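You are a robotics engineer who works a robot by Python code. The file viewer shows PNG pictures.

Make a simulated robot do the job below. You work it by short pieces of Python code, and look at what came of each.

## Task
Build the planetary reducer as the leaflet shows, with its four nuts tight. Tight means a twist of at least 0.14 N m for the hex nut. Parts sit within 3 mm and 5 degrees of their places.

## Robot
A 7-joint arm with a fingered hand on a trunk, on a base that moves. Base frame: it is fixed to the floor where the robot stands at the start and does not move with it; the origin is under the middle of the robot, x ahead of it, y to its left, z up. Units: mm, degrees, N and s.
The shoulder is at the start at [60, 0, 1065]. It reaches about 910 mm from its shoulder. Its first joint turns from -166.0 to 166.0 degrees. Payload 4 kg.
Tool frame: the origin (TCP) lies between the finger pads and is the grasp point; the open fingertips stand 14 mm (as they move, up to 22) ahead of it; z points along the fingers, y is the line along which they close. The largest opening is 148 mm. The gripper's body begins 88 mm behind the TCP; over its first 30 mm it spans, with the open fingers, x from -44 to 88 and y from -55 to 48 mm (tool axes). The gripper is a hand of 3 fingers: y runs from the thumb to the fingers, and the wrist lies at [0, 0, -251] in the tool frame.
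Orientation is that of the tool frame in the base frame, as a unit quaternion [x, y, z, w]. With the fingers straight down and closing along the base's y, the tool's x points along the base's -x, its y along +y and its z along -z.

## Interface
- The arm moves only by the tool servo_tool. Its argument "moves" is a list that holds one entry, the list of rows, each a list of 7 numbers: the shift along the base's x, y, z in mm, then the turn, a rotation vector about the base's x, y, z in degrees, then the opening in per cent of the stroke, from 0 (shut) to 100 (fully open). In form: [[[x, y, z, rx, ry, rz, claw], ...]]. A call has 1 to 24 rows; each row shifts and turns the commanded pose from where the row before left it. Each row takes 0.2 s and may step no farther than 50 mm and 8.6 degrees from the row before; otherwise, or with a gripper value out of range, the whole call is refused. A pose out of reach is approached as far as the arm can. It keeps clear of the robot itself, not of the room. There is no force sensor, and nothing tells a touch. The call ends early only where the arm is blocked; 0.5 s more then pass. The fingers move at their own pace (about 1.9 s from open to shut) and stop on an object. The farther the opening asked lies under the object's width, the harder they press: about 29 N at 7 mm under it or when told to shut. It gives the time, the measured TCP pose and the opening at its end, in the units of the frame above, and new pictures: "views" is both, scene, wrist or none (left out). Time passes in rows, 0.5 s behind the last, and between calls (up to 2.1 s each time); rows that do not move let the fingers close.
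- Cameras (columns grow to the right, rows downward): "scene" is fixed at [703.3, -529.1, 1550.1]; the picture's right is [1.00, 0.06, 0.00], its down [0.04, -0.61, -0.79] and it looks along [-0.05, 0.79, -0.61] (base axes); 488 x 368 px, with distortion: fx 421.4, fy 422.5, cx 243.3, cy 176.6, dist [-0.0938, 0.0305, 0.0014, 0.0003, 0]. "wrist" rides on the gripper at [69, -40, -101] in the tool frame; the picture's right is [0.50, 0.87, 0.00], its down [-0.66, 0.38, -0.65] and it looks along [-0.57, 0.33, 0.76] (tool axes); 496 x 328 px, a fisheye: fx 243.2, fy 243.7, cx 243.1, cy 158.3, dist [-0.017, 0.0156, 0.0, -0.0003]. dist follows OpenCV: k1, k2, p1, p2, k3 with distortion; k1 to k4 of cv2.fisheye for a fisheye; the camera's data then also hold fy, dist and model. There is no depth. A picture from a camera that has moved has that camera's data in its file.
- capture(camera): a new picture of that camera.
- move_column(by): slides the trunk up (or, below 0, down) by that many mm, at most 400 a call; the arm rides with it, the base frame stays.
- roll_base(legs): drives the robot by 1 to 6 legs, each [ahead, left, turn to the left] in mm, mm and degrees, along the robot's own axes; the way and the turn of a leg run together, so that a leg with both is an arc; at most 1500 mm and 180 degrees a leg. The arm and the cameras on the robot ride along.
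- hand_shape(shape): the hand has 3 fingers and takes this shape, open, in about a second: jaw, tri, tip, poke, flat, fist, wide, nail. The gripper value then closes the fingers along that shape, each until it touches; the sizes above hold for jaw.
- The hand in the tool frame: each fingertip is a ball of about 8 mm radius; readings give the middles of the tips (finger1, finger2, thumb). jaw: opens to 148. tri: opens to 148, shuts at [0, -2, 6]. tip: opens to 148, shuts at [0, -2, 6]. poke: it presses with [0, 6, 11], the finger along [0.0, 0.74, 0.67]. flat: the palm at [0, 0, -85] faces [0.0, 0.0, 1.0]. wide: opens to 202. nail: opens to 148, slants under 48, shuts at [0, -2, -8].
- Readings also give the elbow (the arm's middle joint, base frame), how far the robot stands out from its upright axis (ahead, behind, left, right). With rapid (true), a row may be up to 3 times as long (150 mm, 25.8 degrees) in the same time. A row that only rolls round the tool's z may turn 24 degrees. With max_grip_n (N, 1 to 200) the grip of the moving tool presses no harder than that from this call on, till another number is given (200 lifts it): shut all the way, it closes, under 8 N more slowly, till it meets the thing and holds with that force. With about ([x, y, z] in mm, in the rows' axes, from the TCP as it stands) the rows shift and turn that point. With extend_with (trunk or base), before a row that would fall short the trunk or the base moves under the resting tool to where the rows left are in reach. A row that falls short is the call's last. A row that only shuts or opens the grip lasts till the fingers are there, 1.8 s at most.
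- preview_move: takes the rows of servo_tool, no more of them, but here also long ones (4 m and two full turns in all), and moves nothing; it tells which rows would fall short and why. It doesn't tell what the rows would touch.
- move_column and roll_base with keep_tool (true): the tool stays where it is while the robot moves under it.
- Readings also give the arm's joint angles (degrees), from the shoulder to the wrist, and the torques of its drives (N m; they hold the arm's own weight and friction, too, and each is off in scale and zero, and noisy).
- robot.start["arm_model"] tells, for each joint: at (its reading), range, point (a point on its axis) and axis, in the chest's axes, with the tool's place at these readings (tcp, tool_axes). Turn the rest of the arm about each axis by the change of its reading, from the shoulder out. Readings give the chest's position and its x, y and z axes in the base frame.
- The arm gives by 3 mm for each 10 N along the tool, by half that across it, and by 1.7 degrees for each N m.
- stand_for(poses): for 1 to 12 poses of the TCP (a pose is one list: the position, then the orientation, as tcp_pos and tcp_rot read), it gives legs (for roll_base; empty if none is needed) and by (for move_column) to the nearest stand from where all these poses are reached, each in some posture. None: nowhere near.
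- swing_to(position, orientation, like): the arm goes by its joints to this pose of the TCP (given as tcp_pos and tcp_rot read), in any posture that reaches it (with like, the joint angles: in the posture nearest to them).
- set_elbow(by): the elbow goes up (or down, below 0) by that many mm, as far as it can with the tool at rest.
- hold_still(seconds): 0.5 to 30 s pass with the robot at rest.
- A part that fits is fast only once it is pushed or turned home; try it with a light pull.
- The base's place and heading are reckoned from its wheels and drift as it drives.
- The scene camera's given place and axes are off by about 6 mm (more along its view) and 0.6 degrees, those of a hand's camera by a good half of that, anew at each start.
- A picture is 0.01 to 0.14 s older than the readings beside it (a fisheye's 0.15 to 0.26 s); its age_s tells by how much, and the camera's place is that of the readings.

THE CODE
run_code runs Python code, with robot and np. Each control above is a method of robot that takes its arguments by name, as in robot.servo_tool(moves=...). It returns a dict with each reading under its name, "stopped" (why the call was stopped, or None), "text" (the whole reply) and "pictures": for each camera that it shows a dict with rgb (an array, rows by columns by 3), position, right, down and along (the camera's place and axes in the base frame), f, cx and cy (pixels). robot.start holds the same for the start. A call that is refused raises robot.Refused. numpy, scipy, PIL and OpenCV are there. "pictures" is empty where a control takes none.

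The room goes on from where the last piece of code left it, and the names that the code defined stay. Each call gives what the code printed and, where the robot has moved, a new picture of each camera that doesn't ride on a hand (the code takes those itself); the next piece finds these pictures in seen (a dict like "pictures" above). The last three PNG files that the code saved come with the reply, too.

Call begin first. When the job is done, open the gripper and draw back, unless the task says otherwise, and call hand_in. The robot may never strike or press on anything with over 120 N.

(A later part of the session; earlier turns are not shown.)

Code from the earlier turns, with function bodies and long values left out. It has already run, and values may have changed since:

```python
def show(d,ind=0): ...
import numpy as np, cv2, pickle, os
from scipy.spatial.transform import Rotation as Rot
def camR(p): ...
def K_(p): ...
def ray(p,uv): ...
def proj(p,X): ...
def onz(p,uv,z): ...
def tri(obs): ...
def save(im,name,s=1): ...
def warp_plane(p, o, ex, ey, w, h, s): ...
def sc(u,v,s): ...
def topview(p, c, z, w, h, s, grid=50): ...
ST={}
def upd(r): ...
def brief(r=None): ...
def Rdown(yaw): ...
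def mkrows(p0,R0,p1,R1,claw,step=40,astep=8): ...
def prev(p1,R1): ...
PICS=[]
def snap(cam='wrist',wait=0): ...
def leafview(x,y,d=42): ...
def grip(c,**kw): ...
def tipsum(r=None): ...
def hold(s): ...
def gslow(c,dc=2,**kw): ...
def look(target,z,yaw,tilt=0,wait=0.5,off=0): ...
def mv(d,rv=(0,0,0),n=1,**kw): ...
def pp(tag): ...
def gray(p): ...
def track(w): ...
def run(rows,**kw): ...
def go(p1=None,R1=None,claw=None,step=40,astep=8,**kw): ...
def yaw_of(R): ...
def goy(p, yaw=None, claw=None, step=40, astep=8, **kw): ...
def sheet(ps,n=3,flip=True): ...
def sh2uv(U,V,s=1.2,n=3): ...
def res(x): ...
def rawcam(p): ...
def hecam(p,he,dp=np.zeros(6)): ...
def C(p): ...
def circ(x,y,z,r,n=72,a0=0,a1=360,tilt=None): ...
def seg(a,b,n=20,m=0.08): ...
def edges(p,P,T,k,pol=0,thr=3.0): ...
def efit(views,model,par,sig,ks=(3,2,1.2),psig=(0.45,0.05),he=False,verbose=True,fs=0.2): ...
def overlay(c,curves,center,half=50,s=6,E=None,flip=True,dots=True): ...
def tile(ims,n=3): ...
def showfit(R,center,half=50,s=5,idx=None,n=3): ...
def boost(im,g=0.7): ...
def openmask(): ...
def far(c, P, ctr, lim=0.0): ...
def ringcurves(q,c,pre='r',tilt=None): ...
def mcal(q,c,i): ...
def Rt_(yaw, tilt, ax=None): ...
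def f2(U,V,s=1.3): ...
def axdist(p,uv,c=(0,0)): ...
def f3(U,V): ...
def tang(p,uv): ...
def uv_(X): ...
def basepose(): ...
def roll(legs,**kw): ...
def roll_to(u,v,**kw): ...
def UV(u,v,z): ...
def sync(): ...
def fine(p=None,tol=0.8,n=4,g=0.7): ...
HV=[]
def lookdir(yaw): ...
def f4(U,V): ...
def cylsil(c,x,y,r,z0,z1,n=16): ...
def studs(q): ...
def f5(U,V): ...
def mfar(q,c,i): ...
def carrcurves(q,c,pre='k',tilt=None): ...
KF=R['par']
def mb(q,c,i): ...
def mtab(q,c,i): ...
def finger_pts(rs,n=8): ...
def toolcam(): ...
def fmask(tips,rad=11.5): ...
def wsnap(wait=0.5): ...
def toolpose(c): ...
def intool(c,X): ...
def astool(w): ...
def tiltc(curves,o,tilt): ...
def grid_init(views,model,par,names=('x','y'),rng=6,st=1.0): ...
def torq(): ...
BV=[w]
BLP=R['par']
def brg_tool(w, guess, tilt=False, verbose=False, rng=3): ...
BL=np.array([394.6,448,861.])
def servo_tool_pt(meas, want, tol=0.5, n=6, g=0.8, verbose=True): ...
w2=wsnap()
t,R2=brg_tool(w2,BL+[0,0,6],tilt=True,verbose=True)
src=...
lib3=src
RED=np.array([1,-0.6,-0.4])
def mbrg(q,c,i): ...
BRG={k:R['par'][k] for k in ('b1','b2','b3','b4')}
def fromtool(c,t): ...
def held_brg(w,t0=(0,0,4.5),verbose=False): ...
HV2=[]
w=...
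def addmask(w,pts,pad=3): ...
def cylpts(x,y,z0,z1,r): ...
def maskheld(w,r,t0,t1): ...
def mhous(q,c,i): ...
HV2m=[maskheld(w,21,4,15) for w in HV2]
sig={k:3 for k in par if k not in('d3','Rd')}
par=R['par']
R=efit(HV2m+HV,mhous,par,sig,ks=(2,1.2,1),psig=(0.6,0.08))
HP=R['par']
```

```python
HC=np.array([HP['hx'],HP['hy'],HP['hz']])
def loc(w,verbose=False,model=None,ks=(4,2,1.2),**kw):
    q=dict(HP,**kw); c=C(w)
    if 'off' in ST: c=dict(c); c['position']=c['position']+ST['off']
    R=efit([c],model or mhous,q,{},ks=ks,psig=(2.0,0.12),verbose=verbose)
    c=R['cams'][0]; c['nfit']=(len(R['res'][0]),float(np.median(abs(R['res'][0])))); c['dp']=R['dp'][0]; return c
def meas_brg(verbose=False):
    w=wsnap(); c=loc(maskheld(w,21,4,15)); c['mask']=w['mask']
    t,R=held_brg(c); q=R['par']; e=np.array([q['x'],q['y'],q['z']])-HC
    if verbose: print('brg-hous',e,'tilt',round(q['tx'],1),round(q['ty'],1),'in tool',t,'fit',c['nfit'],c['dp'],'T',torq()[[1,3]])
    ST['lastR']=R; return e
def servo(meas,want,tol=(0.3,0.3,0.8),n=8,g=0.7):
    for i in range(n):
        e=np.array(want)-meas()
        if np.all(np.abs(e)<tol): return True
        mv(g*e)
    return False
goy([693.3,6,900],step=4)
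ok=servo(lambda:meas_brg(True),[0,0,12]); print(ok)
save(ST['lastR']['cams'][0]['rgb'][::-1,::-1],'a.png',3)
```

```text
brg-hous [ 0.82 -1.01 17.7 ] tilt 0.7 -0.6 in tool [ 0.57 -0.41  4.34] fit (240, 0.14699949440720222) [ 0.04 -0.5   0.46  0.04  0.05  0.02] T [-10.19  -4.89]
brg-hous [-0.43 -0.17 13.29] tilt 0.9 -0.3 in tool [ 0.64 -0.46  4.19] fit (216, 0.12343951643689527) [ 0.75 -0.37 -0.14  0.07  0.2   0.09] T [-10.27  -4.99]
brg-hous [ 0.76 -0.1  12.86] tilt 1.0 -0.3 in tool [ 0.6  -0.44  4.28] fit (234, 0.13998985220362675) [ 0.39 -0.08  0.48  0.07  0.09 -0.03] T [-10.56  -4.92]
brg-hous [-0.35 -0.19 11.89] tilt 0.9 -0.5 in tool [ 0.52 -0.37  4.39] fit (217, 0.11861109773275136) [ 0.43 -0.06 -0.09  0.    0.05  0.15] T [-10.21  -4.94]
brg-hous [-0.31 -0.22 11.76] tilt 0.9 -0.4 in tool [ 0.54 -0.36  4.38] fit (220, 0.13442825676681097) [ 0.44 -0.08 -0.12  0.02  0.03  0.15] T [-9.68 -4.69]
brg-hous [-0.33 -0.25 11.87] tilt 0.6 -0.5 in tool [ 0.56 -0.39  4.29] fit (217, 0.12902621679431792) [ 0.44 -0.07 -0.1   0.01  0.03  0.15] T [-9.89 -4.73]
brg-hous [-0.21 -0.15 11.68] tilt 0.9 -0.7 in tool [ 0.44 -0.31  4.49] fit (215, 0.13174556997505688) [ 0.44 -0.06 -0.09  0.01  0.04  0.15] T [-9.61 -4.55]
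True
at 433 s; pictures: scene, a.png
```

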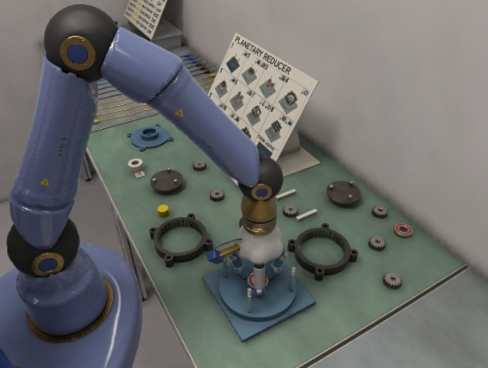

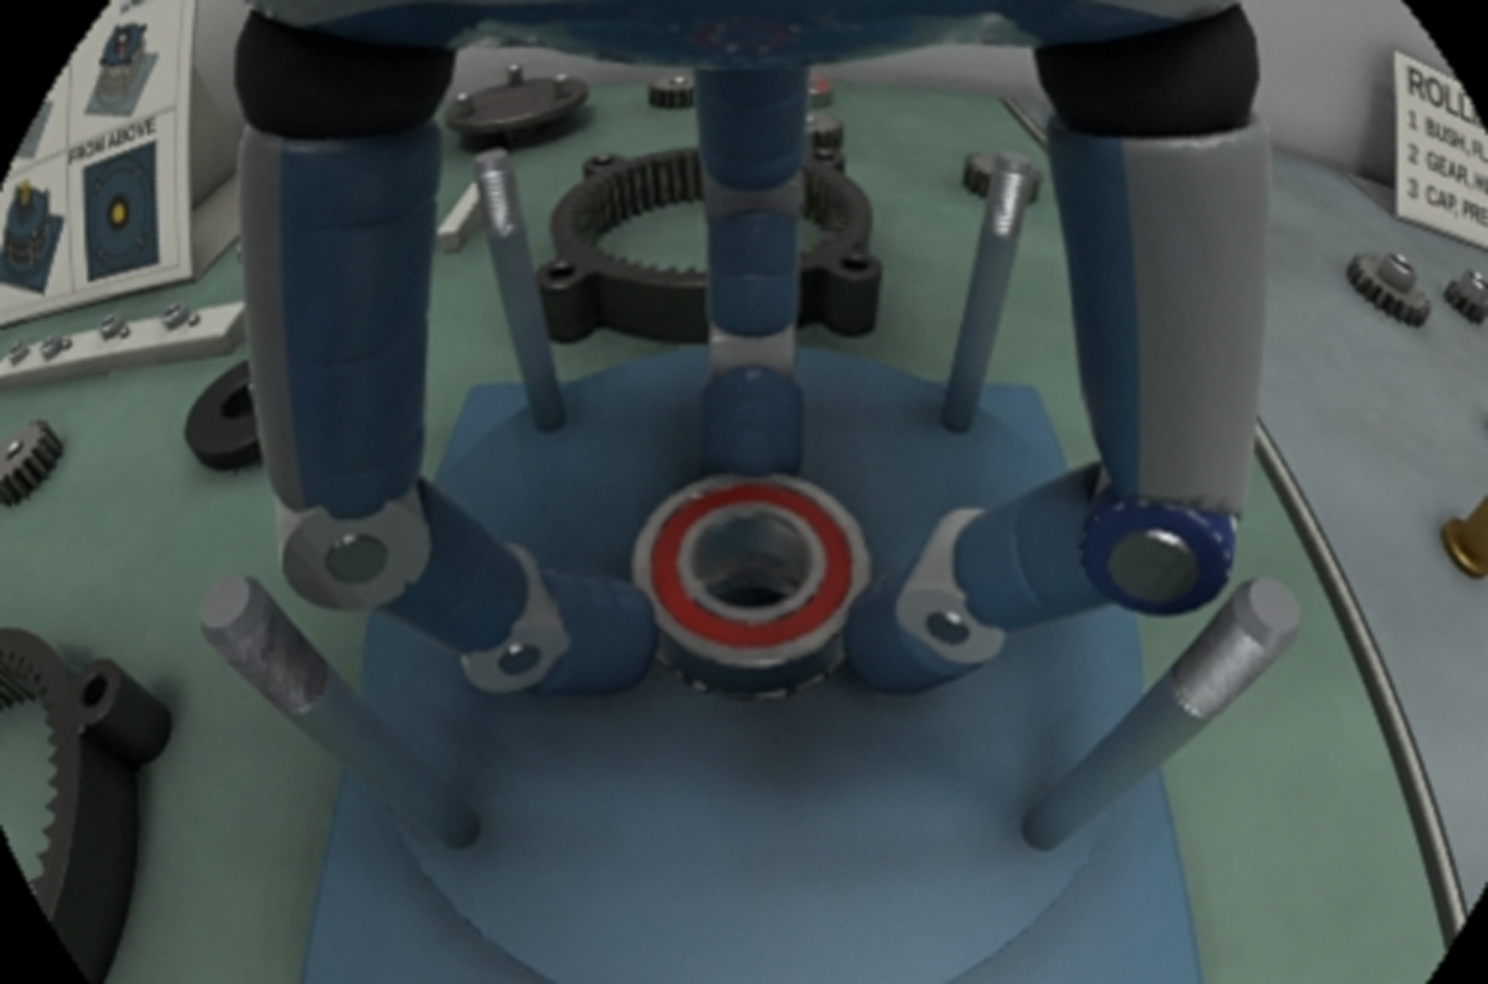

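```python
for i in range(3):
    e=meas_brg(True)
    if e[2]<10.3: break
    mv([-0.7*e[0],-0.7*e[1],-1.0])
e=meas_brg(True)
if np.hypot(e[0],e[1])<0.6:
    gslow(34,1.0); hold(0.5)
    w=wsnap(); c=loc(maskheld(w,21,4,20)); c['mask']=w['mask']
    def free_brg(c,z0):
        par=grid_init([c],mbrg,dict(BRG,x=HC[0],y=HC[1],z=HC[2]+z0,tx=0,ty=0),names=('z',),rng=8,st=1)
        R=efit([c],mbrg,par,dict(x=5,y=5,z=3,tx=6,ty=6),psig=None,ks=(4,2,1.2,1),verbose=False); q=R['par']
        print('brg-hous',np.array([q['x'],q['y'],q['z']])-HC,'tilt',round(q['tx'],1),round(q['ty'],1),len(R['res'][0])); return R
    R=free_brg(c,5)
    save(showfit(R,HC,70,7,n=1),'a.png')
```

```text
brg-hous [-0.18 -0.14 11.57] tilt 0.8 -0.8 in tool [ 0.41 -0.3   4.57] fit (214, 0.12696272332237524) [ 0.45 -0.08 -0.11  0.01  0.04  0.16] T [-9.67 -4.6 ]
brg-hous [-0.28 -0.05 11.73] tilt 1.0 -0.5 in tool [ 0.51 -0.48  4.32] fit (215, 0.1320297068329128) [ 0.05  0.01 -0.08  0.1   0.06  0.07] T [-9.01 -4.26]
brg-hous [-0.14 -0.03 11.5 ] tilt 0.9 -0.5 in tool [ 0.37 -0.3   4.49] fit (210, 0.13486987689838992) [ 0.09  0.04 -0.02  0.09  0.05  0.07] T [-7.91 -3.69]
brg-hous [-0.13  0.06 11.46] tilt 1.2 -0.5 in tool [ 0.35 -0.4   4.49] fit (215, 0.13311769454272238) [ 0.1   0.12 -0.03  0.09  0.06  0.07] T [-8.14 -3.67]
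brg-hous [0.11 0.09 1.42] tilt 0.2 -0.4 161
at 440 s; pictures: scene, a.png
```

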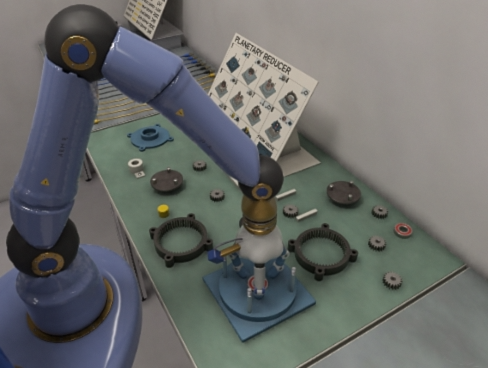

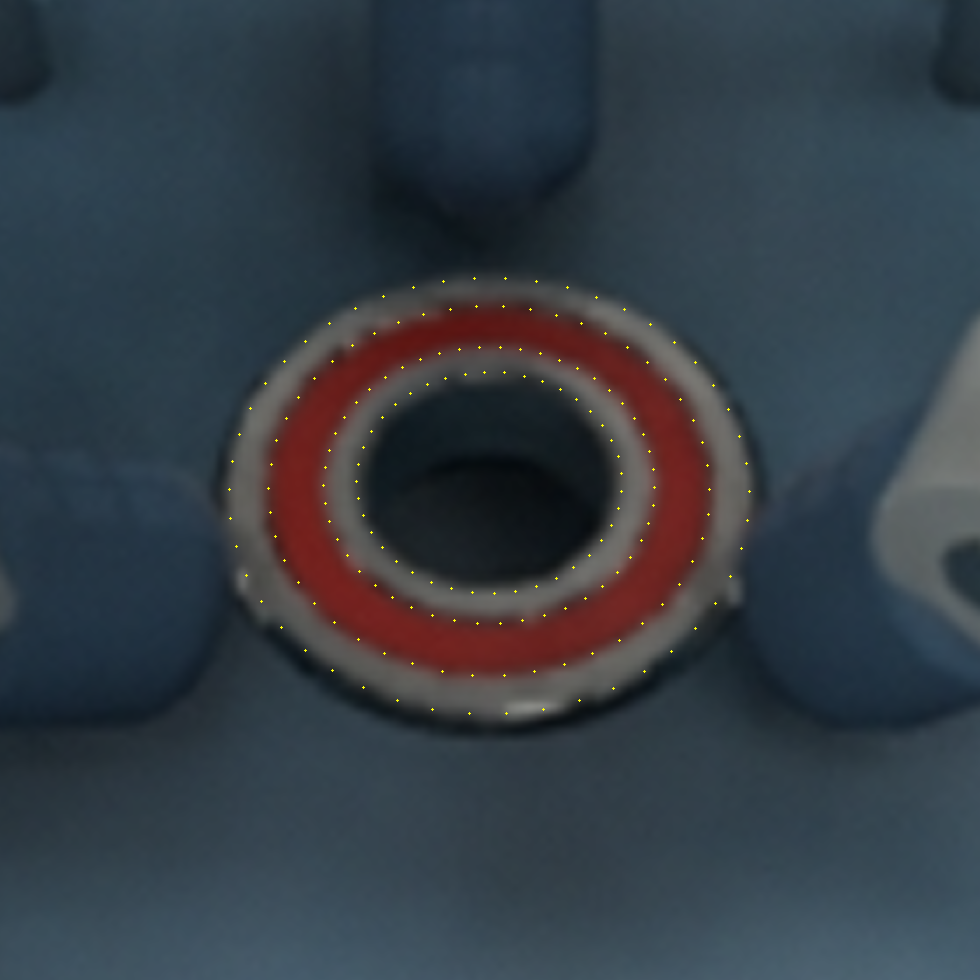

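```python
mv([0,0,14],n=3); gslow(12,4,max_grip_n=30); hold(0.5)
goy([693.3,6,900],step=5); fine()
for z in (897,894,891,889):
    go([693.3,6,z],step=1.5); print(z,ST['p'],tipsum(),torq()[[1,3]])
go([693.3,6,915],step=8); gslow(35,6)
w=wsnap(); c=loc(maskheld(w,21,25,45)); c['mask']=w['mask']; R=free_brg(c,2)
goy([693.3,6,1000],step=30)
save(showfit(R,HC,70,5,n=1),'a.png')
```

```text
897 [692.7   5.1 897.9] w 18.4 r [16.7 16.9 17.2] z [6.  6.  5.1] [-9.82 -4.48]
894 [695.5   5.5 896.8] w 18.5 r [16.4 15.5 17.2] z [5.  6.1 5.1] [-7.13 -3.61]
  off by [ 2.3 -0.7  5.7]
891 [695.6   5.3 896.7] w 18.4 r [16.3 15.5 15.9] z [5.3 6.1 5.8] [-5.01 -1.58]
  off by [ 2.3 -0.9  8. ]
889 [695.6   5.1 897. ] w 16.8 r [15.1 15.5 15.9] z [6.2 6.1 5.8] [-2.55 -0.53]
brg-hous [0.05 0.09 1.47] tilt 0.2 -0.2 177
at 454 s; pictures: scene, a.png
```

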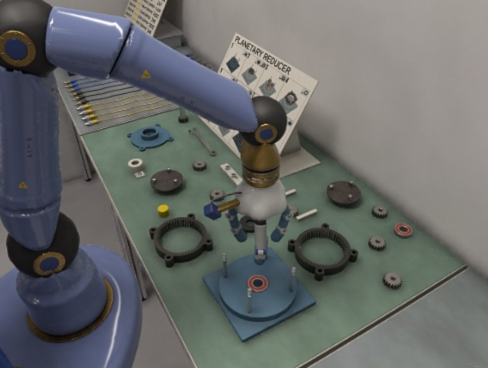

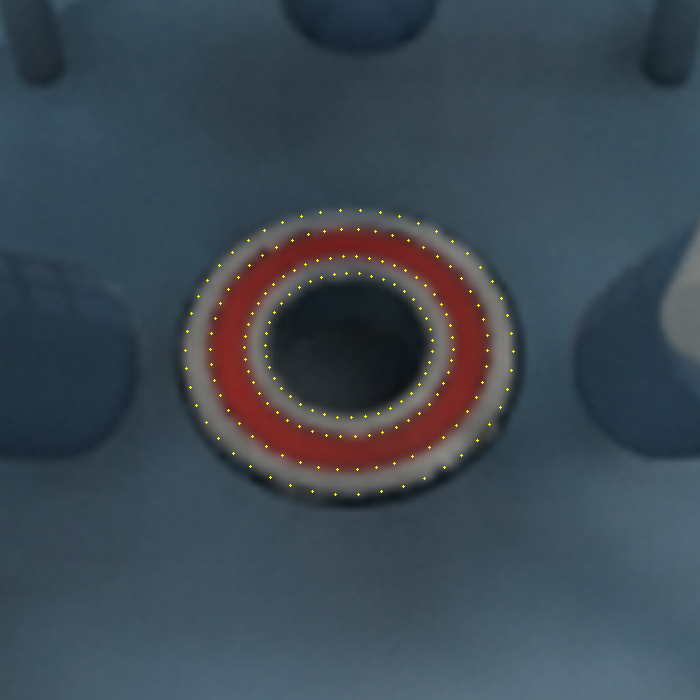

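```python
def column(by,**kw):
    z0=ST['r']['chest position'][2]; r=upd(robot.move_column(by=by,**kw))
    if not kw.get('keep_tool'): ST['cp']=ST['cp']+[0,0,r['chest position'][2]-z0]
    print(r['chest position'],r['stopped'],ST['p']-ST['cp']); return r
column(45)
goy(UV(780,-260,1000),63.9); brief()
KC=np.array([KF['kx'],KF['ky'],KF['kz']])
for t in (0,3,5,7,9):
    print(t,prev(KC+[0,0,3],Rt_(63.9,t,35.5)))
```

```text
[334.3, -143.8, 1109.3] None [0.8 0.7 0.4]
t 457.3 p [793.5, 214.0, 1001.3] q [-0.53, 0.848, 0.0, -0.003] w 50.1 J [47.7, 37.2, -2.0, 77.7, 1.4, 65.5, -121.5] stop None
0 would fall short: row 1 (row 1: the arm is stretched; short by 31.0 mm and 0.0 degrees; no clear posture reaches the last pose from here; it does with the base 71.0 mm ahead and -71.0 to the left; it does with the tool turned by [27.0, -13.0, 0.0] degrees about the base axes; with extend_with the robot looks for a place from which the rows are in reach)
fingertips at the last pose, as now bent (base frame): [[873.0, 299.0, 867.0], [899.0, 352.0, 868.0], [932.0, 303.0, 868.0]]
3 would fall short: row 1 (row 1: the arm is stretched; short by 13.0 mm and 0.0 degrees; no clear posture reaches the last pose from here; it does with the base 100.0 mm ahead and 0.0 to the left; it does with the tool turned by [13.0, -7.0, 0.0] degrees about the base axes; with extend_with the robot looks for a place from which the rows are in reach)
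fingertips at the last pose, as now bent (base frame): [[873.0, 299.0, 865.0], [899.0, 352.0, 868.0], [932.0, 303.0, 868.0]]
5 every row is in reach
fingertips at the last pose, as now bent (base frame): [[873.0, 299.0, 864.0], [899.0, 352.0, 869.0], [932.0, 303.0, 869.0]]
7 every row is in reach
fingertips at the last pose, as now bent (base frame): [[874.0, 299.0, 863.0], [899.0, 352.0, 870.0], [932.0, 303.0, 870.0]]
9 every row is in reach
fingertips at the last pose, as now bent (base frame): [[874.0, 299.0, 862.0], [899.0, 352.0, 870.0], [932.0, 304.0, 870.0]]
at 457 s; pictures: scene
```

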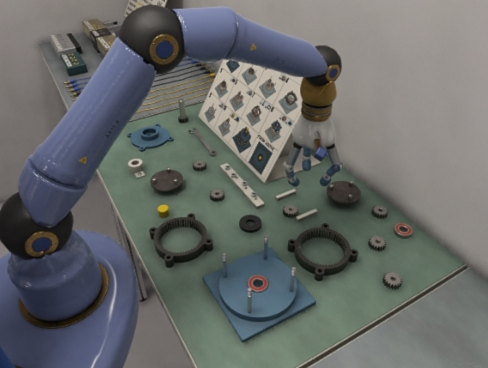

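```python
KP={k:KF[k] for k in ('kr','Rp','hp','rp')}; KP.update(kr=44,Rp=33.1,hp=12.7,rp=4.4)
def mcar(q,c,i):
    out=[circ(0,0,0,q['kr'],120)]
    for k in range(3):
        b=np.radians(q['a']+120*k); out.append(circ(q['Rp']*np.cos(b),q['Rp']*np.sin(b),q['hp'],q['rp'],16))
    return tiltc(out,[q['x'],q['y'],q['z']],(q.get('tx',0),q.get('ty',0)))
def fitpart(c,model,par,sig,rng=0,ks=(4,2,1.2,1),verbose=False,names=('x','y'),st=1.0):
    c=C(c)
    if np.any(rng): par=grid_init([c],model,par,names=names,rng=rng,st=st)
    R=efit([c],model,par,sig,psig=None,ks=ks,verbose=verbose); q=R['par']; R['X']=np.array([q['x'],q['y'],q['z']]); R['t']=intool(c,R['X'])
    R['q']=(len(R['res'][0]),round(float(np.median(abs(R['res'][0]))),2)); ST['lastR']=R; return R
gslow(70,6)
Rk=Rt_(63.9,7,35.5); d=np.array([np.cos(np.radians(35.5)),np.sin(np.radians(35.5)),0])
go(KC-60*d+[0,0,70],Rk,step=25); go(KC-3*d+[0,0,35],Rk,step=12); brief()
w=wsnap()
R=fitpart(w,mcar,dict(KP,x=KC[0],y=KC[1],z=KC[2],a=KF['ka']),dict(x=5,y=5,z=3,a=5),rng=4,verbose=True); print(R['t'])
save(np.hstack([cv2.resize(w['rgb'][::-1,::-1],(992,656)),showfit(R,KC,82,4,n=1)]),'a.png')
```

```text
t 463.8 p [898.4, 314.0, 906.6] q [-0.527, 0.847, 0.003, 0.06] w 103.3 J [46.4, 70.6, -1.2, 31.1, 1.1, 71.4, -118.4] stop None
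x=900.35(0.05) y=317.99(0.08) z=869.87(0.12) a=-71.28(0.19)
 n/med: 153/0.28
[ 0.06  2.59 37.  ]
at 464 s; pictures: scene, a.png
```

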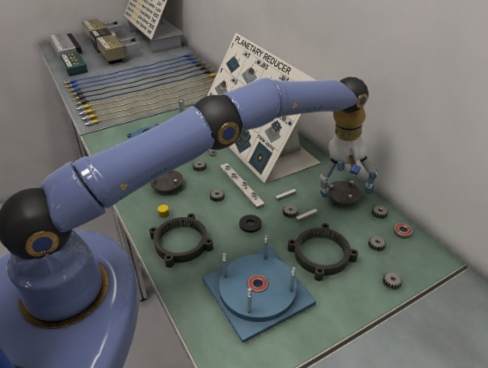

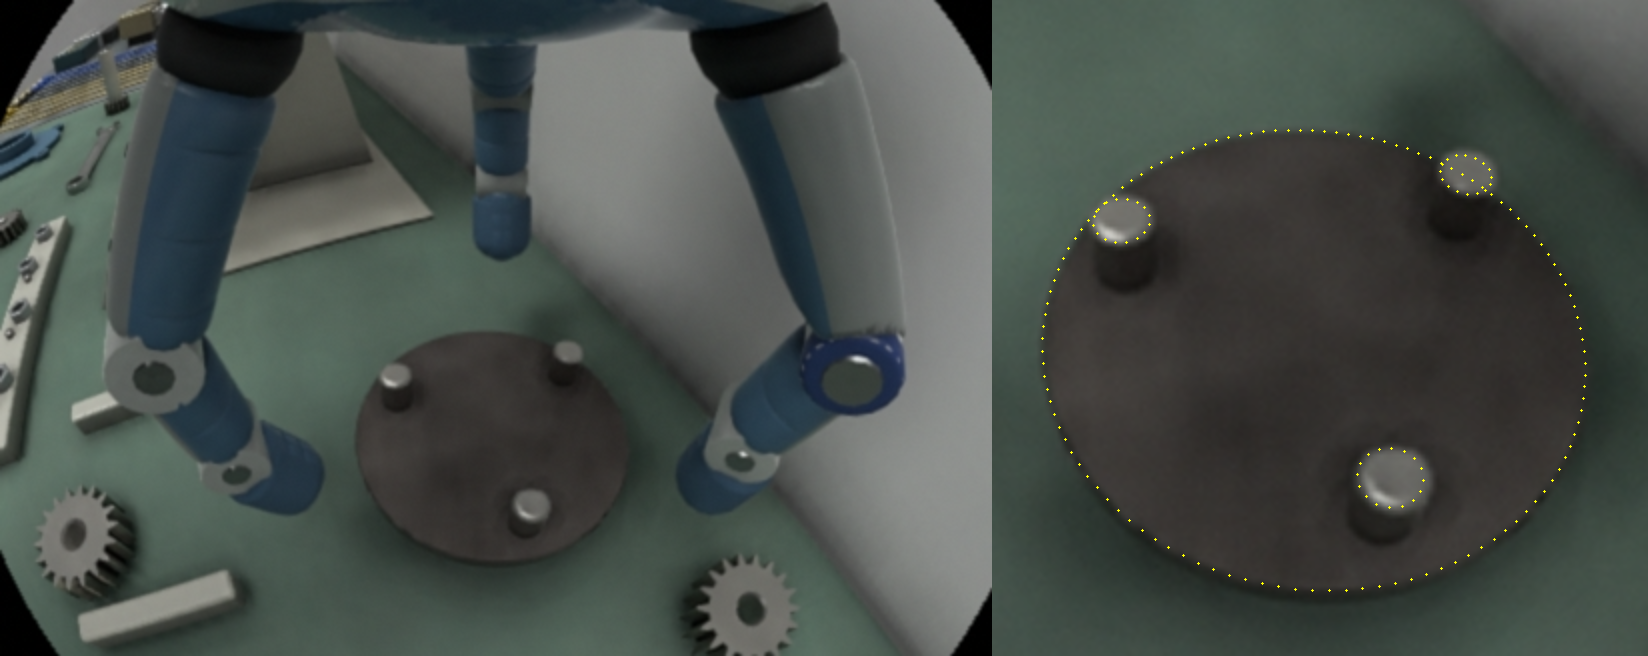

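```python
KP['rp']=4.9
KC=R['X'].copy(); Rk=Rt_(63.9,5.5,35.5)
def car_meas(guess,a,tilt=False,rng=0,verbose=True):
    w=wsnap(); sig=dict(x=5,y=5,z=3,a=5)
    if tilt: sig.update(tx=6,ty=6)
    R=fitpart(w,mcar,dict(KP,x=guess[0],y=guess[1],z=guess[2],a=a,tx=0,ty=0),sig,rng=rng); q=R['par']
    if verbose: print('car',R['X'],'a %.1f tilt %.1f %.1f'%(q['a'],q['tx'],q['ty']),'tool',R['t'],R['q'],tipsum(),torq()[[1,3]])
    return R
go(KC-1*d+[0,0,20],Rk,step=5); gslow(67,3)
servo_tool_pt(lambda:car_meas(KC,-71)['t'],[0,0,14],tol=1.0,n=3,verbose=False)
mv([0,0,-10],n=5)
servo_tool_pt(lambda:car_meas(KC,-71)['t'],[0,0,3.2],tol=0.9,n=4,verbose=False); brief()
gslow(60.3,1.2,max_grip_n=4); R=car_meas(KC,-71,tilt=True)
save(R['cams'][0]['rgb'][::-1,::-1],'a.png',2)
```

```text
car [900.65 318.08 870.1 ] a -71.1 tilt 0.0 0.0 tool [ 0.86  0.75 19.5 ] (144, 0.33) w 98.4 r [57.3 57.  56.4] z [6.7 6.3 5.9] [-21.34  -6.64]
car [899.69 318.06 869.88] a -71.0 tilt 0.0 0.0 tool [ 0.92  0.51 15.46] (149, 0.31) w 98.4 r [57.3 57.  56.4] z [6.7 6.3 5.9] [-21.85  -6.67]
car [899.72 318.5  870.46] a -71.1 tilt 0.0 0.0 tool [ 0.21 -0.36 14.48] (149, 0.26) w 98.4 r [57.3 57.  56.4] z [6.7 6.3 5.9] [-21.31  -6.63]
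car [900.17 317.93 871.56] a -71.0 tilt 0.0 0.0 tool [ 0.03 -1.85  4.34] (130, 0.24) w 98.4 r [57.3 57.  56.4] z [6.7 6.3 5.9] [-21.49  -6.66]
car [899.68 317.81 871.4 ] a -70.8 tilt 0.0 0.0 tool [ 0.18 -0.89  3.14] (138, 0.25) w 98.4 r [57.3 57.  56.4] z [6.7 6.3 5.9] [-21.48  -6.78]
t 471.6 p [898.4, 318.6, 874.8] q [-0.527, 0.848, 0.004, 0.05] w 98.4 J [46.3, 77.5, -1.1, 22.8, 1.1, 73.9, -118.2] stop None
car [899.62 317.51 871.65] a -70.9 tilt -0.2 -0.1 tool [ 0.46 -0.98  2.94] (119, 0.18) w 89.7 r [52.  52.7 53.3] z [5.8 6.1 6.2] [-21.36  -6.67]
at 474 s; pictures: scene, a.png
```

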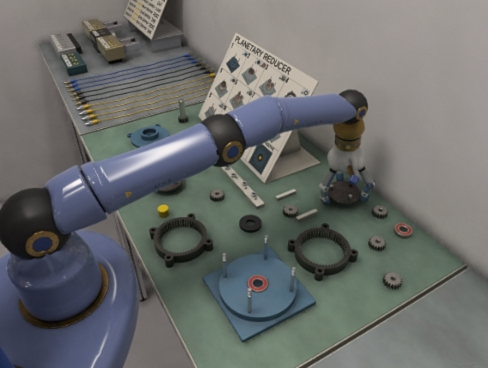

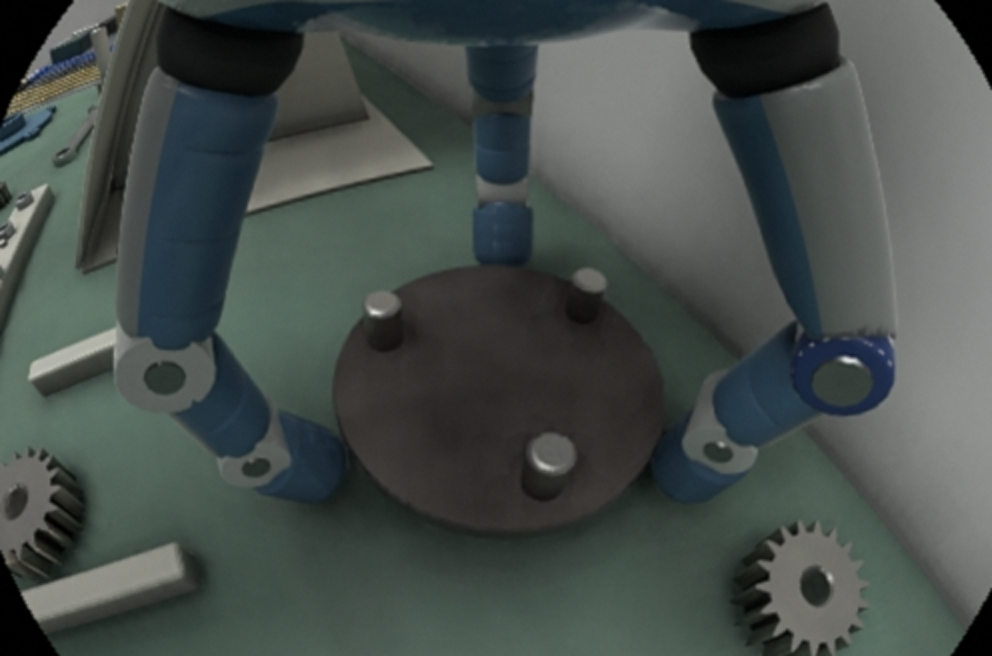

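```python
p0=ST['cp'].copy(); K0=R['X'].copy()
for s,t in ((12,4),(28,1.5),(45,0)):
    go(p0-s*d+[0,0,0.8*s/45],Rt_(63.9,t,35.5),step=2.5)
    R=car_meas(fromtool(C(snap()),[0,-1,3.5]),-71,tilt=True); print(ST['p'],ST['r']['joint angles'][3])
    if abs(R['par']['tx'])+abs(R['par']['ty'])>6: break
save(showfit(R,R['X'],110,4,n=1),'a.png')
```

```text
car [892.53 309.09 870.4 ] a -71.7 tilt -2.8 1.9 tool [-0.44 -1.4   3.19] (34, 0.49) w 89.9 r [48.5 54.7 54.2] z [6.  6.1 6.5] [-20.22  -5.44]
[889.9 309.4 873.5] 30.7
car [878.3  302.3  867.87] a -69.3 tilt 4.2 -4.7 tool [-1.41 -0.16  5.72] (30, 0.24) w 91.4 r [51.7 53.3 53.9] z [6.3 6.1 6.3] [-21.1   -5.79]
[877.3 301.2 873.8] 35.5
at 478 s; pictures: scene, a.png
```

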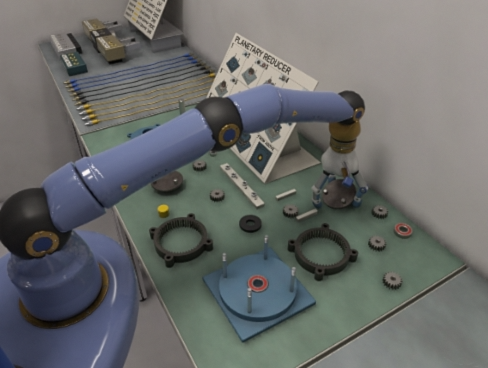

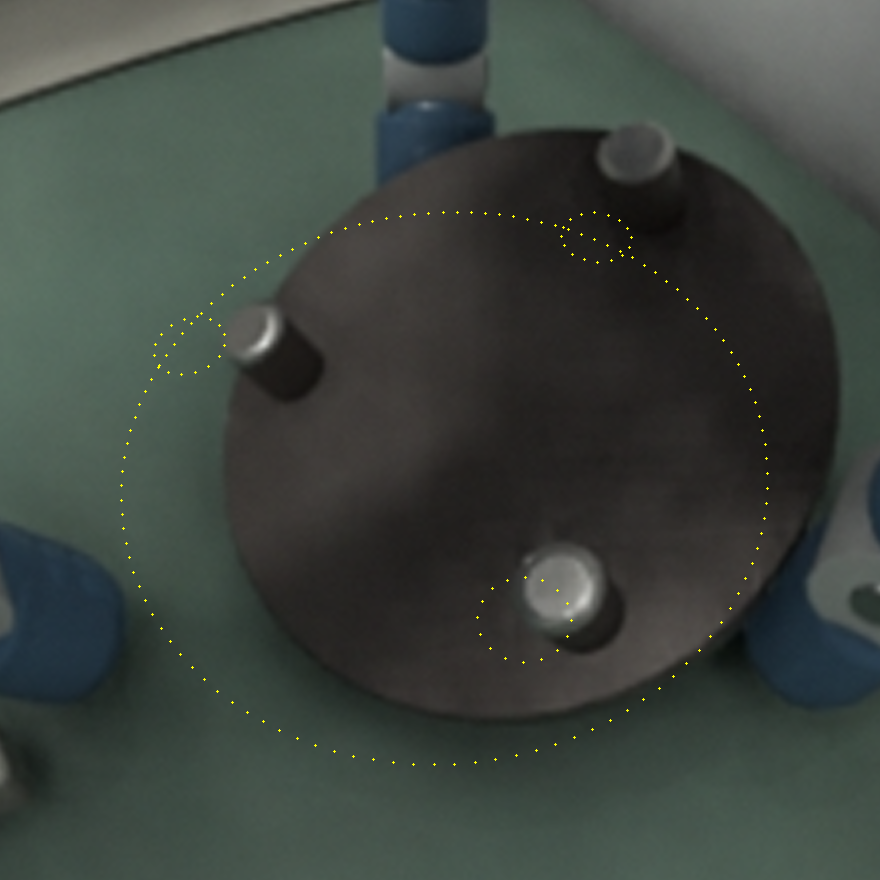

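```python
c=R['cams'][0]
par=dict(KP,x=886,y=308,z=873,a=-71,tx=12,ty=-17)
par=grid_init([c],mcar,par,names=('x','y','z'),rng=(6,6,6),st=1.5)
R=fitpart(c,mcar,par,dict(x=5,y=5,z=5,a=5,tx=10,ty=10),ks=(6,4,2,1.2),verbose=True); print(R['q'],R['t'])
im1=showfit(R,R['X'],110,3,n=1)
p1=ST['cp'].copy()
go(p1+14*d,Rt_(63.9,4,35.5),step=1.5,claw=64)
w=wsnap(); print(tipsum())
save(np.hstack([im1,cv2.resize(w['rgb'][::-1,::-1],(998,660))]),'a.png')
```

```text
x=886.59(0.05) y=308.81(0.08) z=872.50(0.10) a=-72.96(0.13) tx=14.31(0.17) ty=-21.51(0.12)
 n/med: 132/0.21
(132, 0.21) [-11.03  -4.79   1.42]
w 94.5 r [55.7 55.3 55.3] z [6.  6.1 6.1]
at 481 s; pictures: scene, a.png
```

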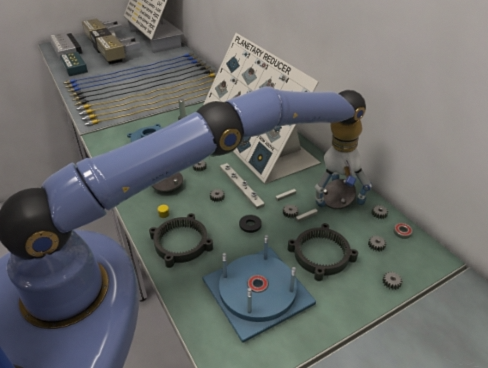

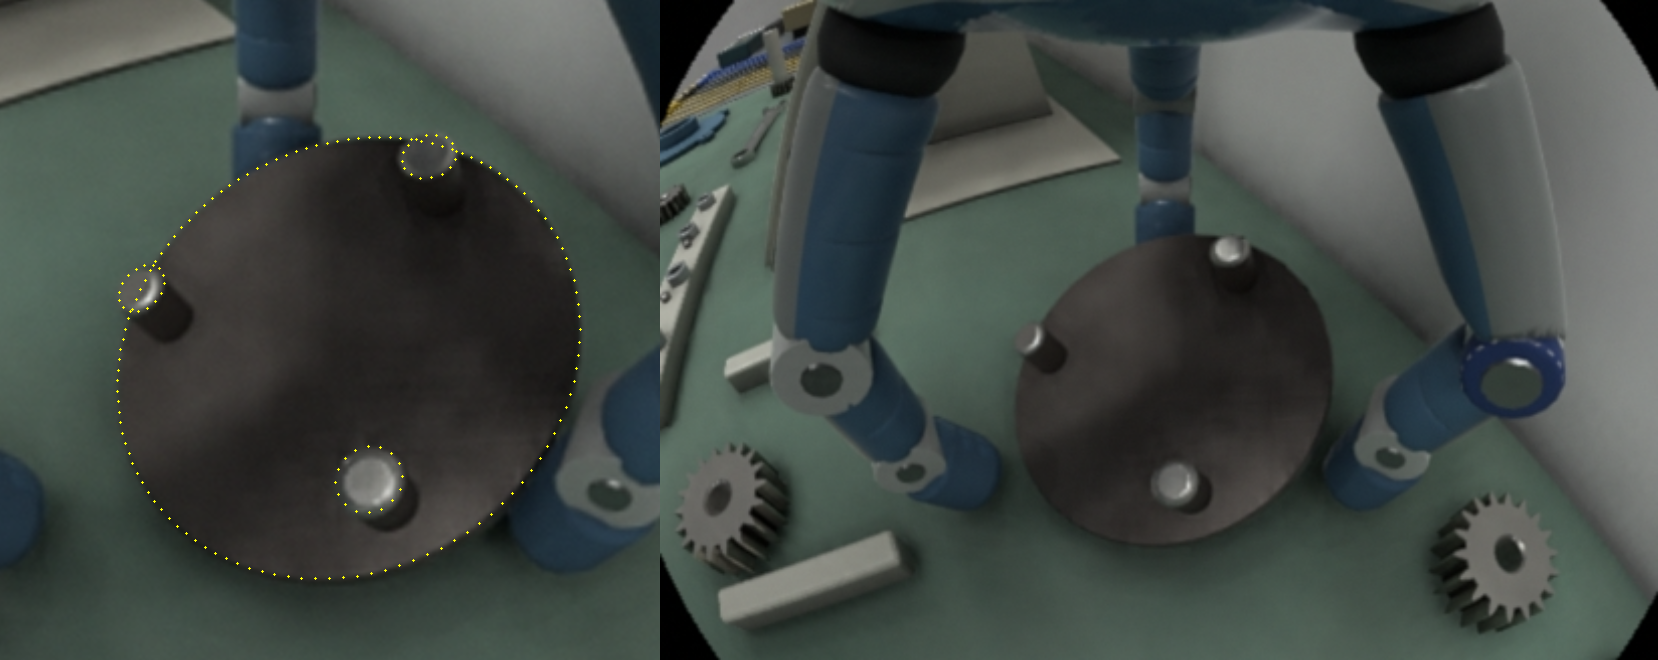

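```python
gslow(74,3); mv([0,0,60],n=6)
w=wsnap(); R=fitpart(w,mcar,R['par'],dict(x=5,y=5,z=5,a=5,tx=10,ty=10),ks=(6,4,2,1.2),verbose=True); KT=R['par']
def normal(q): return Rot.from_rotvec(np.radians([q['tx'],q['ty'],0])).apply([0,0,1])
def aligned(n,yaw):
    ax=np.cross([0,0,1],n); s=np.linalg.norm(ax)
    return Rot.from_rotvec(ax/s*np.arcsin(s))*Rdown(yaw) if s>1e-9 else Rdown(yaw)
n_=normal(KT); az=np.degrees(np.arctan2(-n_[1],-n_[0])); print(n_,az,np.degrees(np.arccos(n_[2])))
go(R['X']+n_*85+[0,0,10],aligned(n_,63.9),step=20)
Rk=aligned(n_,az-30); go(None,Rk)
go(R['X']+n_*45,Rk,step=12,claw=69); w=wsnap(); brief()
R=fitpart(w,mcar,KT,dict(x=5,y=5,z=5,a=5,tx=10,ty=10),ks=(6,4,2,1.2),verbose=True); print(R['t'],R['q']); KT=R['par']
save(np.hstack([cv2.resize(w['rgb'][::-1,::-1],(992,656)),showfit(R,R['X'],82,4,n=1)]),'a.png')
```

```text
x=886.05(0.05) y=306.94(0.11) z=872.62(0.20) a=-72.84(0.18) tx=14.87(0.25) ty=-22.66(0.22)
 n/med: 154/0.21
[-0.38 -0.25  0.89] 33.263026226602626 27.104511482739518
t 489.4 p [866.8, 298.2, 913.6] q [-0.031, 0.971, 0.124, 0.201] w 101.8 J [36.4, 46.2, -14.0, 85.5, 20.1, 22.7, -71.6] stop None
x=886.62(0.13) y=308.01(0.11) z=872.94(0.13) a=-72.45(0.18) tx=14.23(0.16) ty=-20.50(0.19)
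 n/med: 152/0.21
[-2.19 -1.07 45.74] (152, 0.21)
at 489 s; pictures: scene, a.png
```

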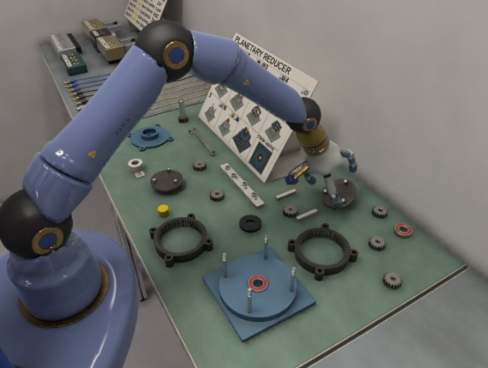

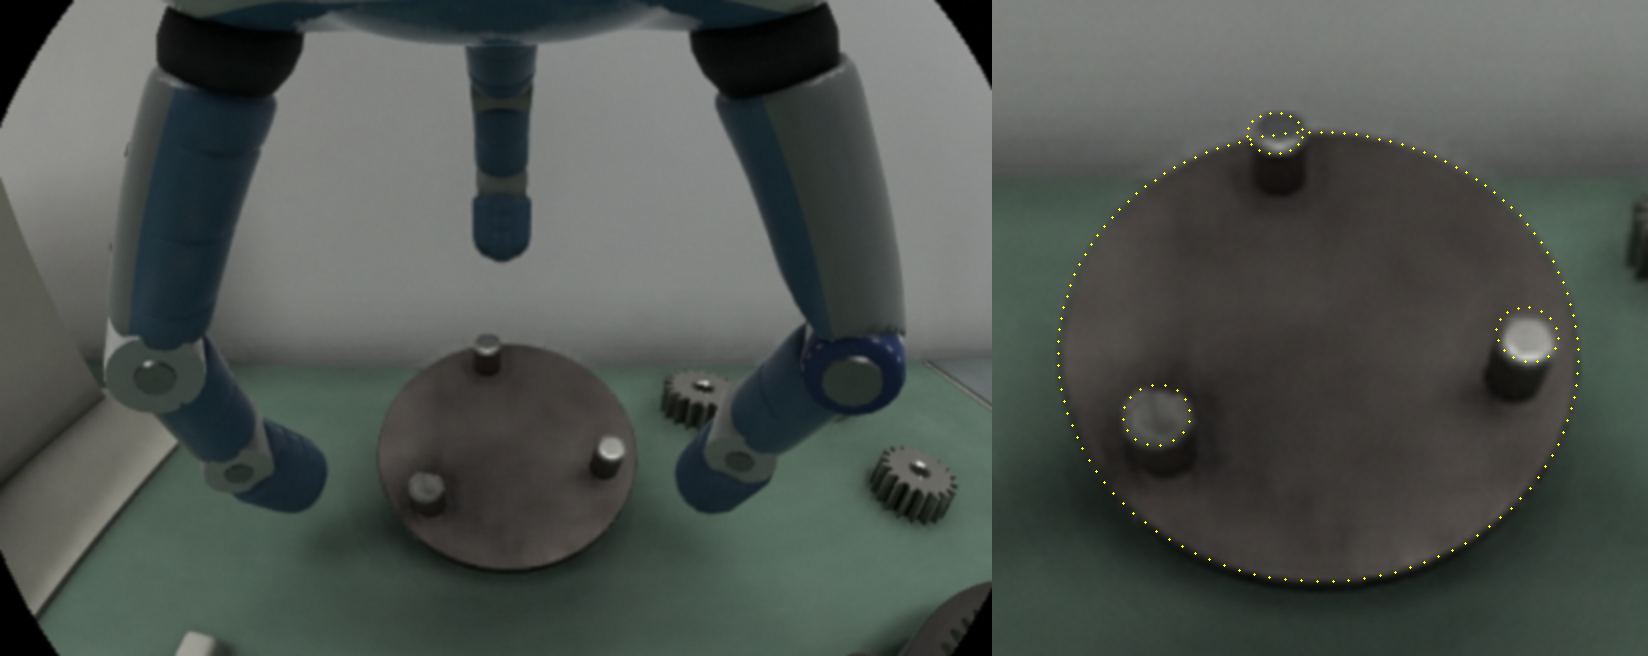

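```python
def localcam(c,o,tilt):
    Rr=Rot.from_rotvec(np.radians([tilt[0],tilt[1],0])); return dict(position=Rr.inv().apply(np.array(c['position'])-o))
def mcar(q,c,i):
    o=np.array([q['x'],q['y'],q['z']]); tl=(q.get('tx',0),q.get('ty',0)); lc=localcam(c,o,tl)
    P,T=circ(0,0,0,q['kr'],140); keep=np.ones(140,bool); out=[]
    cp=lc['position']
    for k in range(3):
        b=np.radians(q['a']+120*k); px,py=q['Rp']*np.cos(b),q['Rp']*np.sin(b)
        P2,T2=circ(px,py,q['hp'],q['rp'],20); out.append((P2,T2,0,far(lc,P2,(px,py),0.0)))
        out+=cylsil(lc,px,py,q['rp2'],1,q['hp']-1,8)
        for h in (6,12):
            s=cp+(np.array([px,py,h])-cp)*cp[2]/(cp[2]-h); keep&=np.linalg.norm(P-s,axis=1)>7.5
    out.append((P,T,0,keep))
    P,T=circ(0,0,-q['th'],q['kr'],100); out.append((P,T,0,~far(lc,P,(0,0),-0.6)&(q.get('useth',0)>0)))
    return tiltc(out,o,tl)
vs=[PICS[-3],PICS[-2],PICS[-1]]
KP=dict(kr=44,Rp=33,hp=12,rp=4.6,rp2=4.9,th=5)
par=dict(KT,**KP); par['useth']=1
R=efit(vs,mcar,par,dict(x=3,y=3,z=3,a=3,tx=3,ty=3,Rp=1,hp=2,rp=1,rp2=1,th=2),ks=(2,1.2,1)); print(R['dp'])
KT=R['par']; KP={k:KT[k] for k in KP}; n_=normal(KT); print(np.degrees(np.arccos(n_[2])),np.degrees(np.arctan2(-n_[1],-n_[0])))
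save(showfit(R,[886,308,873],95,3.4,n=3),'a.png')
```

```text
x=886.82(0.27) y=308.25(0.27) z=871.85(0.28) a=-72.89(0.08) tx=14.80(0.12) ty=-21.40(0.10) Rp=33.36(0.04) hp=12.28(0.27) rp=3.86(0.10) rp2=4.96(0.04) th=0.06(0.21)
 n/med: 198/0.19 219/0.23 227/0.20
[[ 0.24 -0.34 -0.03 -0.    0.   -0.01]
 [ 0.5   0.51  0.2   0.02 -0.01 -0.01]
 [-0.75 -0.17 -0.14 -0.01  0.01  0.01]]
26.02141504457059 34.66699913241111
at 489 s; pictures: a.png
```

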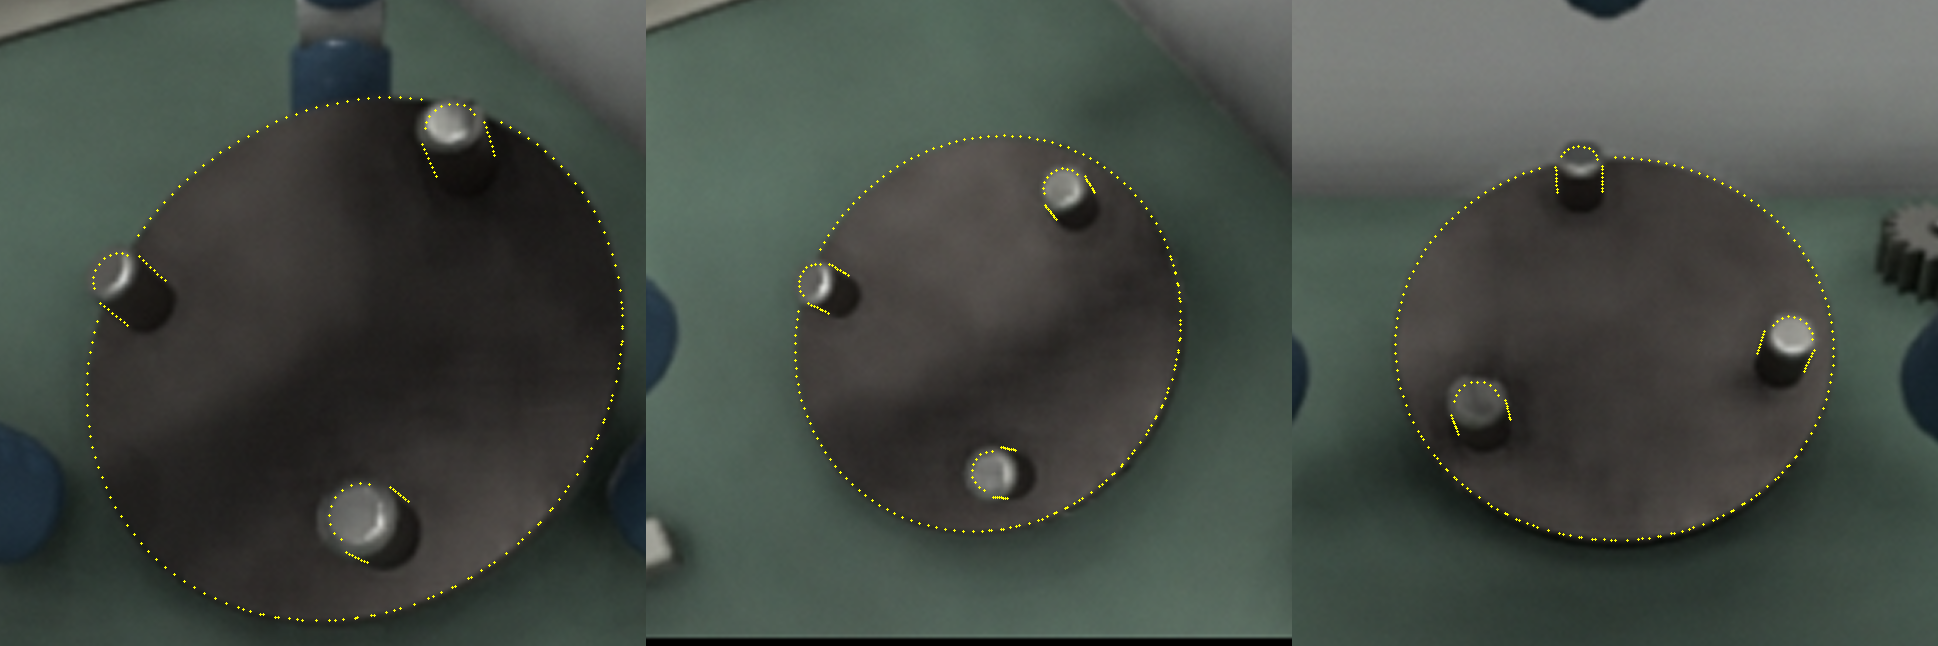

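```python
KP['th']=4; KT['useth']=0
Rk=aligned(n_,4.7); KX=np.array([KT['x'],KT['y'],KT['z']])
def car_t(tilt=False,guess=None,ks=(4,2,1.2,1)):
    w=wsnap(); sig=dict(x=5,y=5,z=5,a=4)
    if tilt: sig.update(tx=6,ty=6)
    R=fitpart(w,mcar,guess or KT,sig,ks=ks); q=R['par']
    nt=toolpose(R['cams'][0])[1].inv().apply(normal(q))
    print('tool',R['t'],'n_tool',np.degrees(nt[:2]),'a %.1f'%q['a'],R['q'],tipsum(),torq()[[1,3]],ST['p']-ST['cp']); return R
go(KX+n_*20,Rk,step=6,claw=65)
servo_tool_pt(lambda:car_t()['t'],[0,0,16],tol=0.8,n=3,verbose=False)
mv(-n_*8,n=4)
servo_tool_pt(lambda:car_t()['t'],[0,0,7.5],tol=0.8,n=3,verbose=False)
gslow(61.5,1)
servo_tool_pt(lambda:car_t()['t'],[0,0,4.9],tol=0.6,n=4,verbose=False)
R=car_t(True)
save(R['cams'][0]['rgb'][::-1,::-1],'a.png',2)
```

```text
tool [-2.41 -0.08 19.44] n_tool [0.21 0.04] a -73.8 (182, 0.2) w 96.8 r [56.2 55.3 56.4] z [6.  6.  5.3] [-18.25  -5.85] [-2.1   0.74 -0.02]
tool [ 0.01 -0.69 17.27] n_tool [0.18 0.06] a -72.3 (180, 0.2) w 96.8 r [56.2 55.3 56.4] z [6.  6.  5.3] [-18.44  -5.73] [0.02 1.75 0.53]
tool [-0.43 -0.4  16.17] n_tool [0.22 0.03] a -73.6 (178, 0.19) w 96.8 r [56.2 55.3 56.4] z [6.  6.  5.3] [-18.38  -5.96] [-1.51  2.64  0.67]
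tool [0.02 0.25 8.11] n_tool [0.1  0.03] a -73.5 (168, 0.18) w 96.8 r [56.2 55.3 56.4] z [6.  6.  5.3] [-18.77  -6.  ] [-1.2   1.94  0.46]
tool [0.05 0.29 8.15] n_tool [0.1  0.03] a -73.5 (151, 0.16) w 91.2 r [53.  53.4 53.6] z [6.3 5.3 6.1] [-18.57  -5.78] [-1.2   1.94  0.46]
tool [0.16 0.23 5.09] n_tool [0.18 0.01] a -73.5 (146, 0.16) w 91.2 r [53.  53.4 53.6] z [6.3 5.3 6.1] [-17.8   -5.59] [-1.57  0.97 -0.14]
tool [0.19 0.05 4.92] n_tool [-0.16 -0.08] a -73.4 (146, 0.13) w 91.1 r [53.  53.4 53.5] z [6.3 5.3 4.6] [-17.99  -5.54] [-1.57  0.97 -0.24]
at 498 s; pictures: scene, a.png
```

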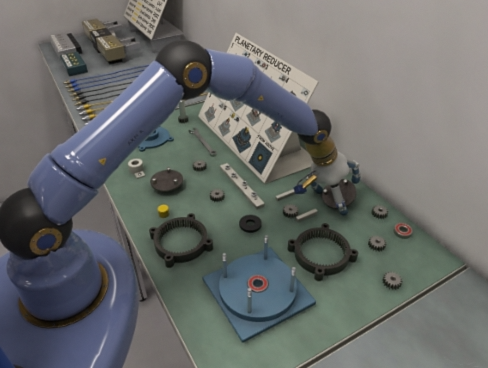

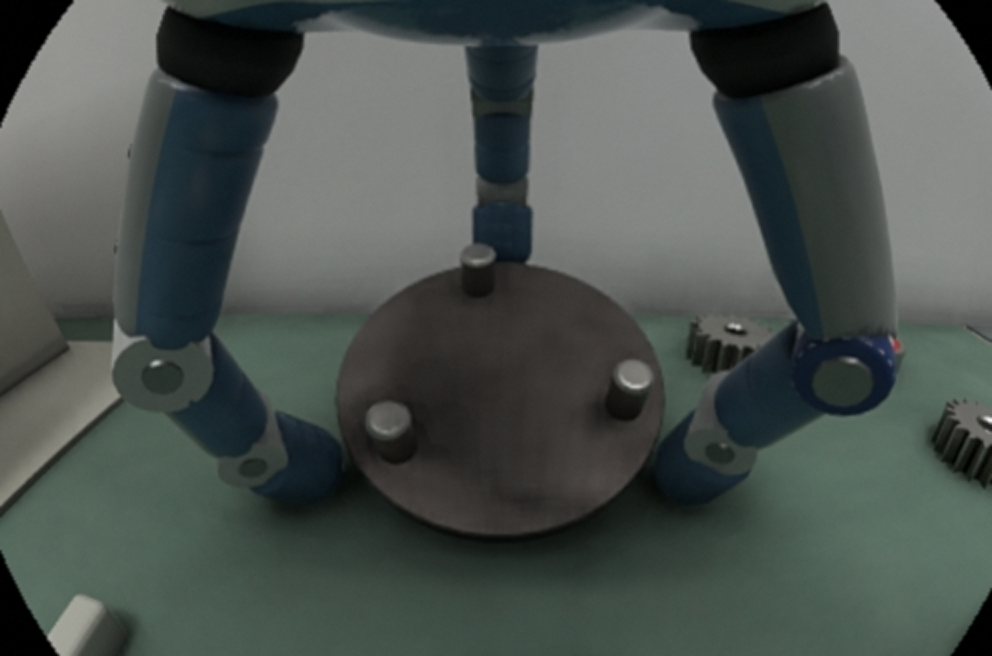

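```python
mv(-n_*0.7)
for c in (59,57.5,56,54.5):
    gslow(c,1.0,max_grip_n=12); R=car_t(True)
KH=R['t'].copy()
def carguess(w,t,nt=(0,0),a_tool=None):
    c=C(w); p,Rr=toolpose(c); X=p+Rr.apply(t); n=Rr.apply([np.radians(nt[0]),np.radians(nt[1]),-1]); n/=np.linalg.norm(n)
    ax=np.cross([0,0,1],n); s=np.linalg.norm(ax); rv=ax/(s+1e-12)*np.degrees(np.arcsin(s)); Rn=Rot.from_rotvec(np.radians(rv))
    e=Rn.inv().apply(Rr.apply([np.cos(np.radians(a_tool)),np.sin(np.radians(a_tool)),0]))
    return dict(x=X[0],y=X[1],z=X[2],tx=rv[0],ty=rv[1],a=np.degrees(np.arctan2(e[1],e[0])))
def toolstate(R):
    q=R['par']; Rr=toolpose(R['cams'][0])[1]; Rn=Rot.from_rotvec(np.radians([q.get('tx',0),q.get('ty',0),0]))
    nt=np.degrees(Rr.inv().apply(Rn.apply([0,0,1]))[:2]); a=np.radians(q.get('a',0)); e=Rr.inv().apply(Rn.apply([np.cos(a),np.sin(a),0]))
    return R['t'].copy(),nt,np.degrees(np.arctan2(e[1],e[0]))
HELD={}
def held(model,P,w=None,sig=None,verbose=True,ks=(4,2,1.2,1)):
    w=wsnap() if w is None else w
    R=fitpart(w,model,dict(P,**carguess(w,*HELD['s'])),sig or dict(x=5,y=5,z=5,a=4,tx=6,ty=6),ks=ks); s=toolstate(R)
    if verbose: print('held',s[0],'n',s[1],'a %.1f'%s[2],R['q'],tipsum(),torq()[[1,3]])
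    if R['q'][1]<0.35: HELD['s']=s
    return R
HELD['s']=toolstate(R)
mv([0,0,5],n=3); R=held(mcar,KP)
hold(2); R=held(mcar,KP)
save(showfit(R,R['X'],120,4,n=1),'a.png')
```

```text
tool [ 0.79 -0.06  4.48] n_tool [-0.19 -0.22] a -73.4 (134, 0.11) w 88.0 r [51.2 51.8 52.1] z [6.  6.1 5.3] [-18.39  -5.93] [0.27 1.9  0.89]
tool [0.35 0.01 4.65] n_tool [-1.    0.45] a -73.5 (133, 0.13) w 84.9 r [51.6 49.8 51.1] z [5.7 5.9 5.9] [-18.35  -5.92] [0.17 1.9  0.99]
tool [0.54 0.19 4.56] n_tool [-0.88  0.49] a -73.5 (131, 0.13) w 83.5 r [51.  48.9 50.5] z [6.  6.1 5.9] [-18.3   -5.86] [0.17 2.   0.89]
tool [0.67 0.1  4.38] n_tool [-0.72  0.47] a -73.2 (126, 0.1) w 82.2 r [49.6 47.3 50.5] z [5.4 6.4 5.9] [-18.49  -5.58] [0.37 2.1  0.79]
held [ 1.15 -0.57  5.15] n [-0.91  0.13] a -102.3 (129, 0.11) w 81.9 r [50.  46.7 50.5] z [5.8 7.  5.9] [-20.78  -7.22]
held [ 1.21 -0.69  5.15] n [-0.83  0.6 ] a -101.8 (133, 0.12) w 82.3 r [50.3 46.2 50.5] z [5.7 5.7 5.9] [-21.   -7.3]
at 509 s; pictures: scene, a.png
```

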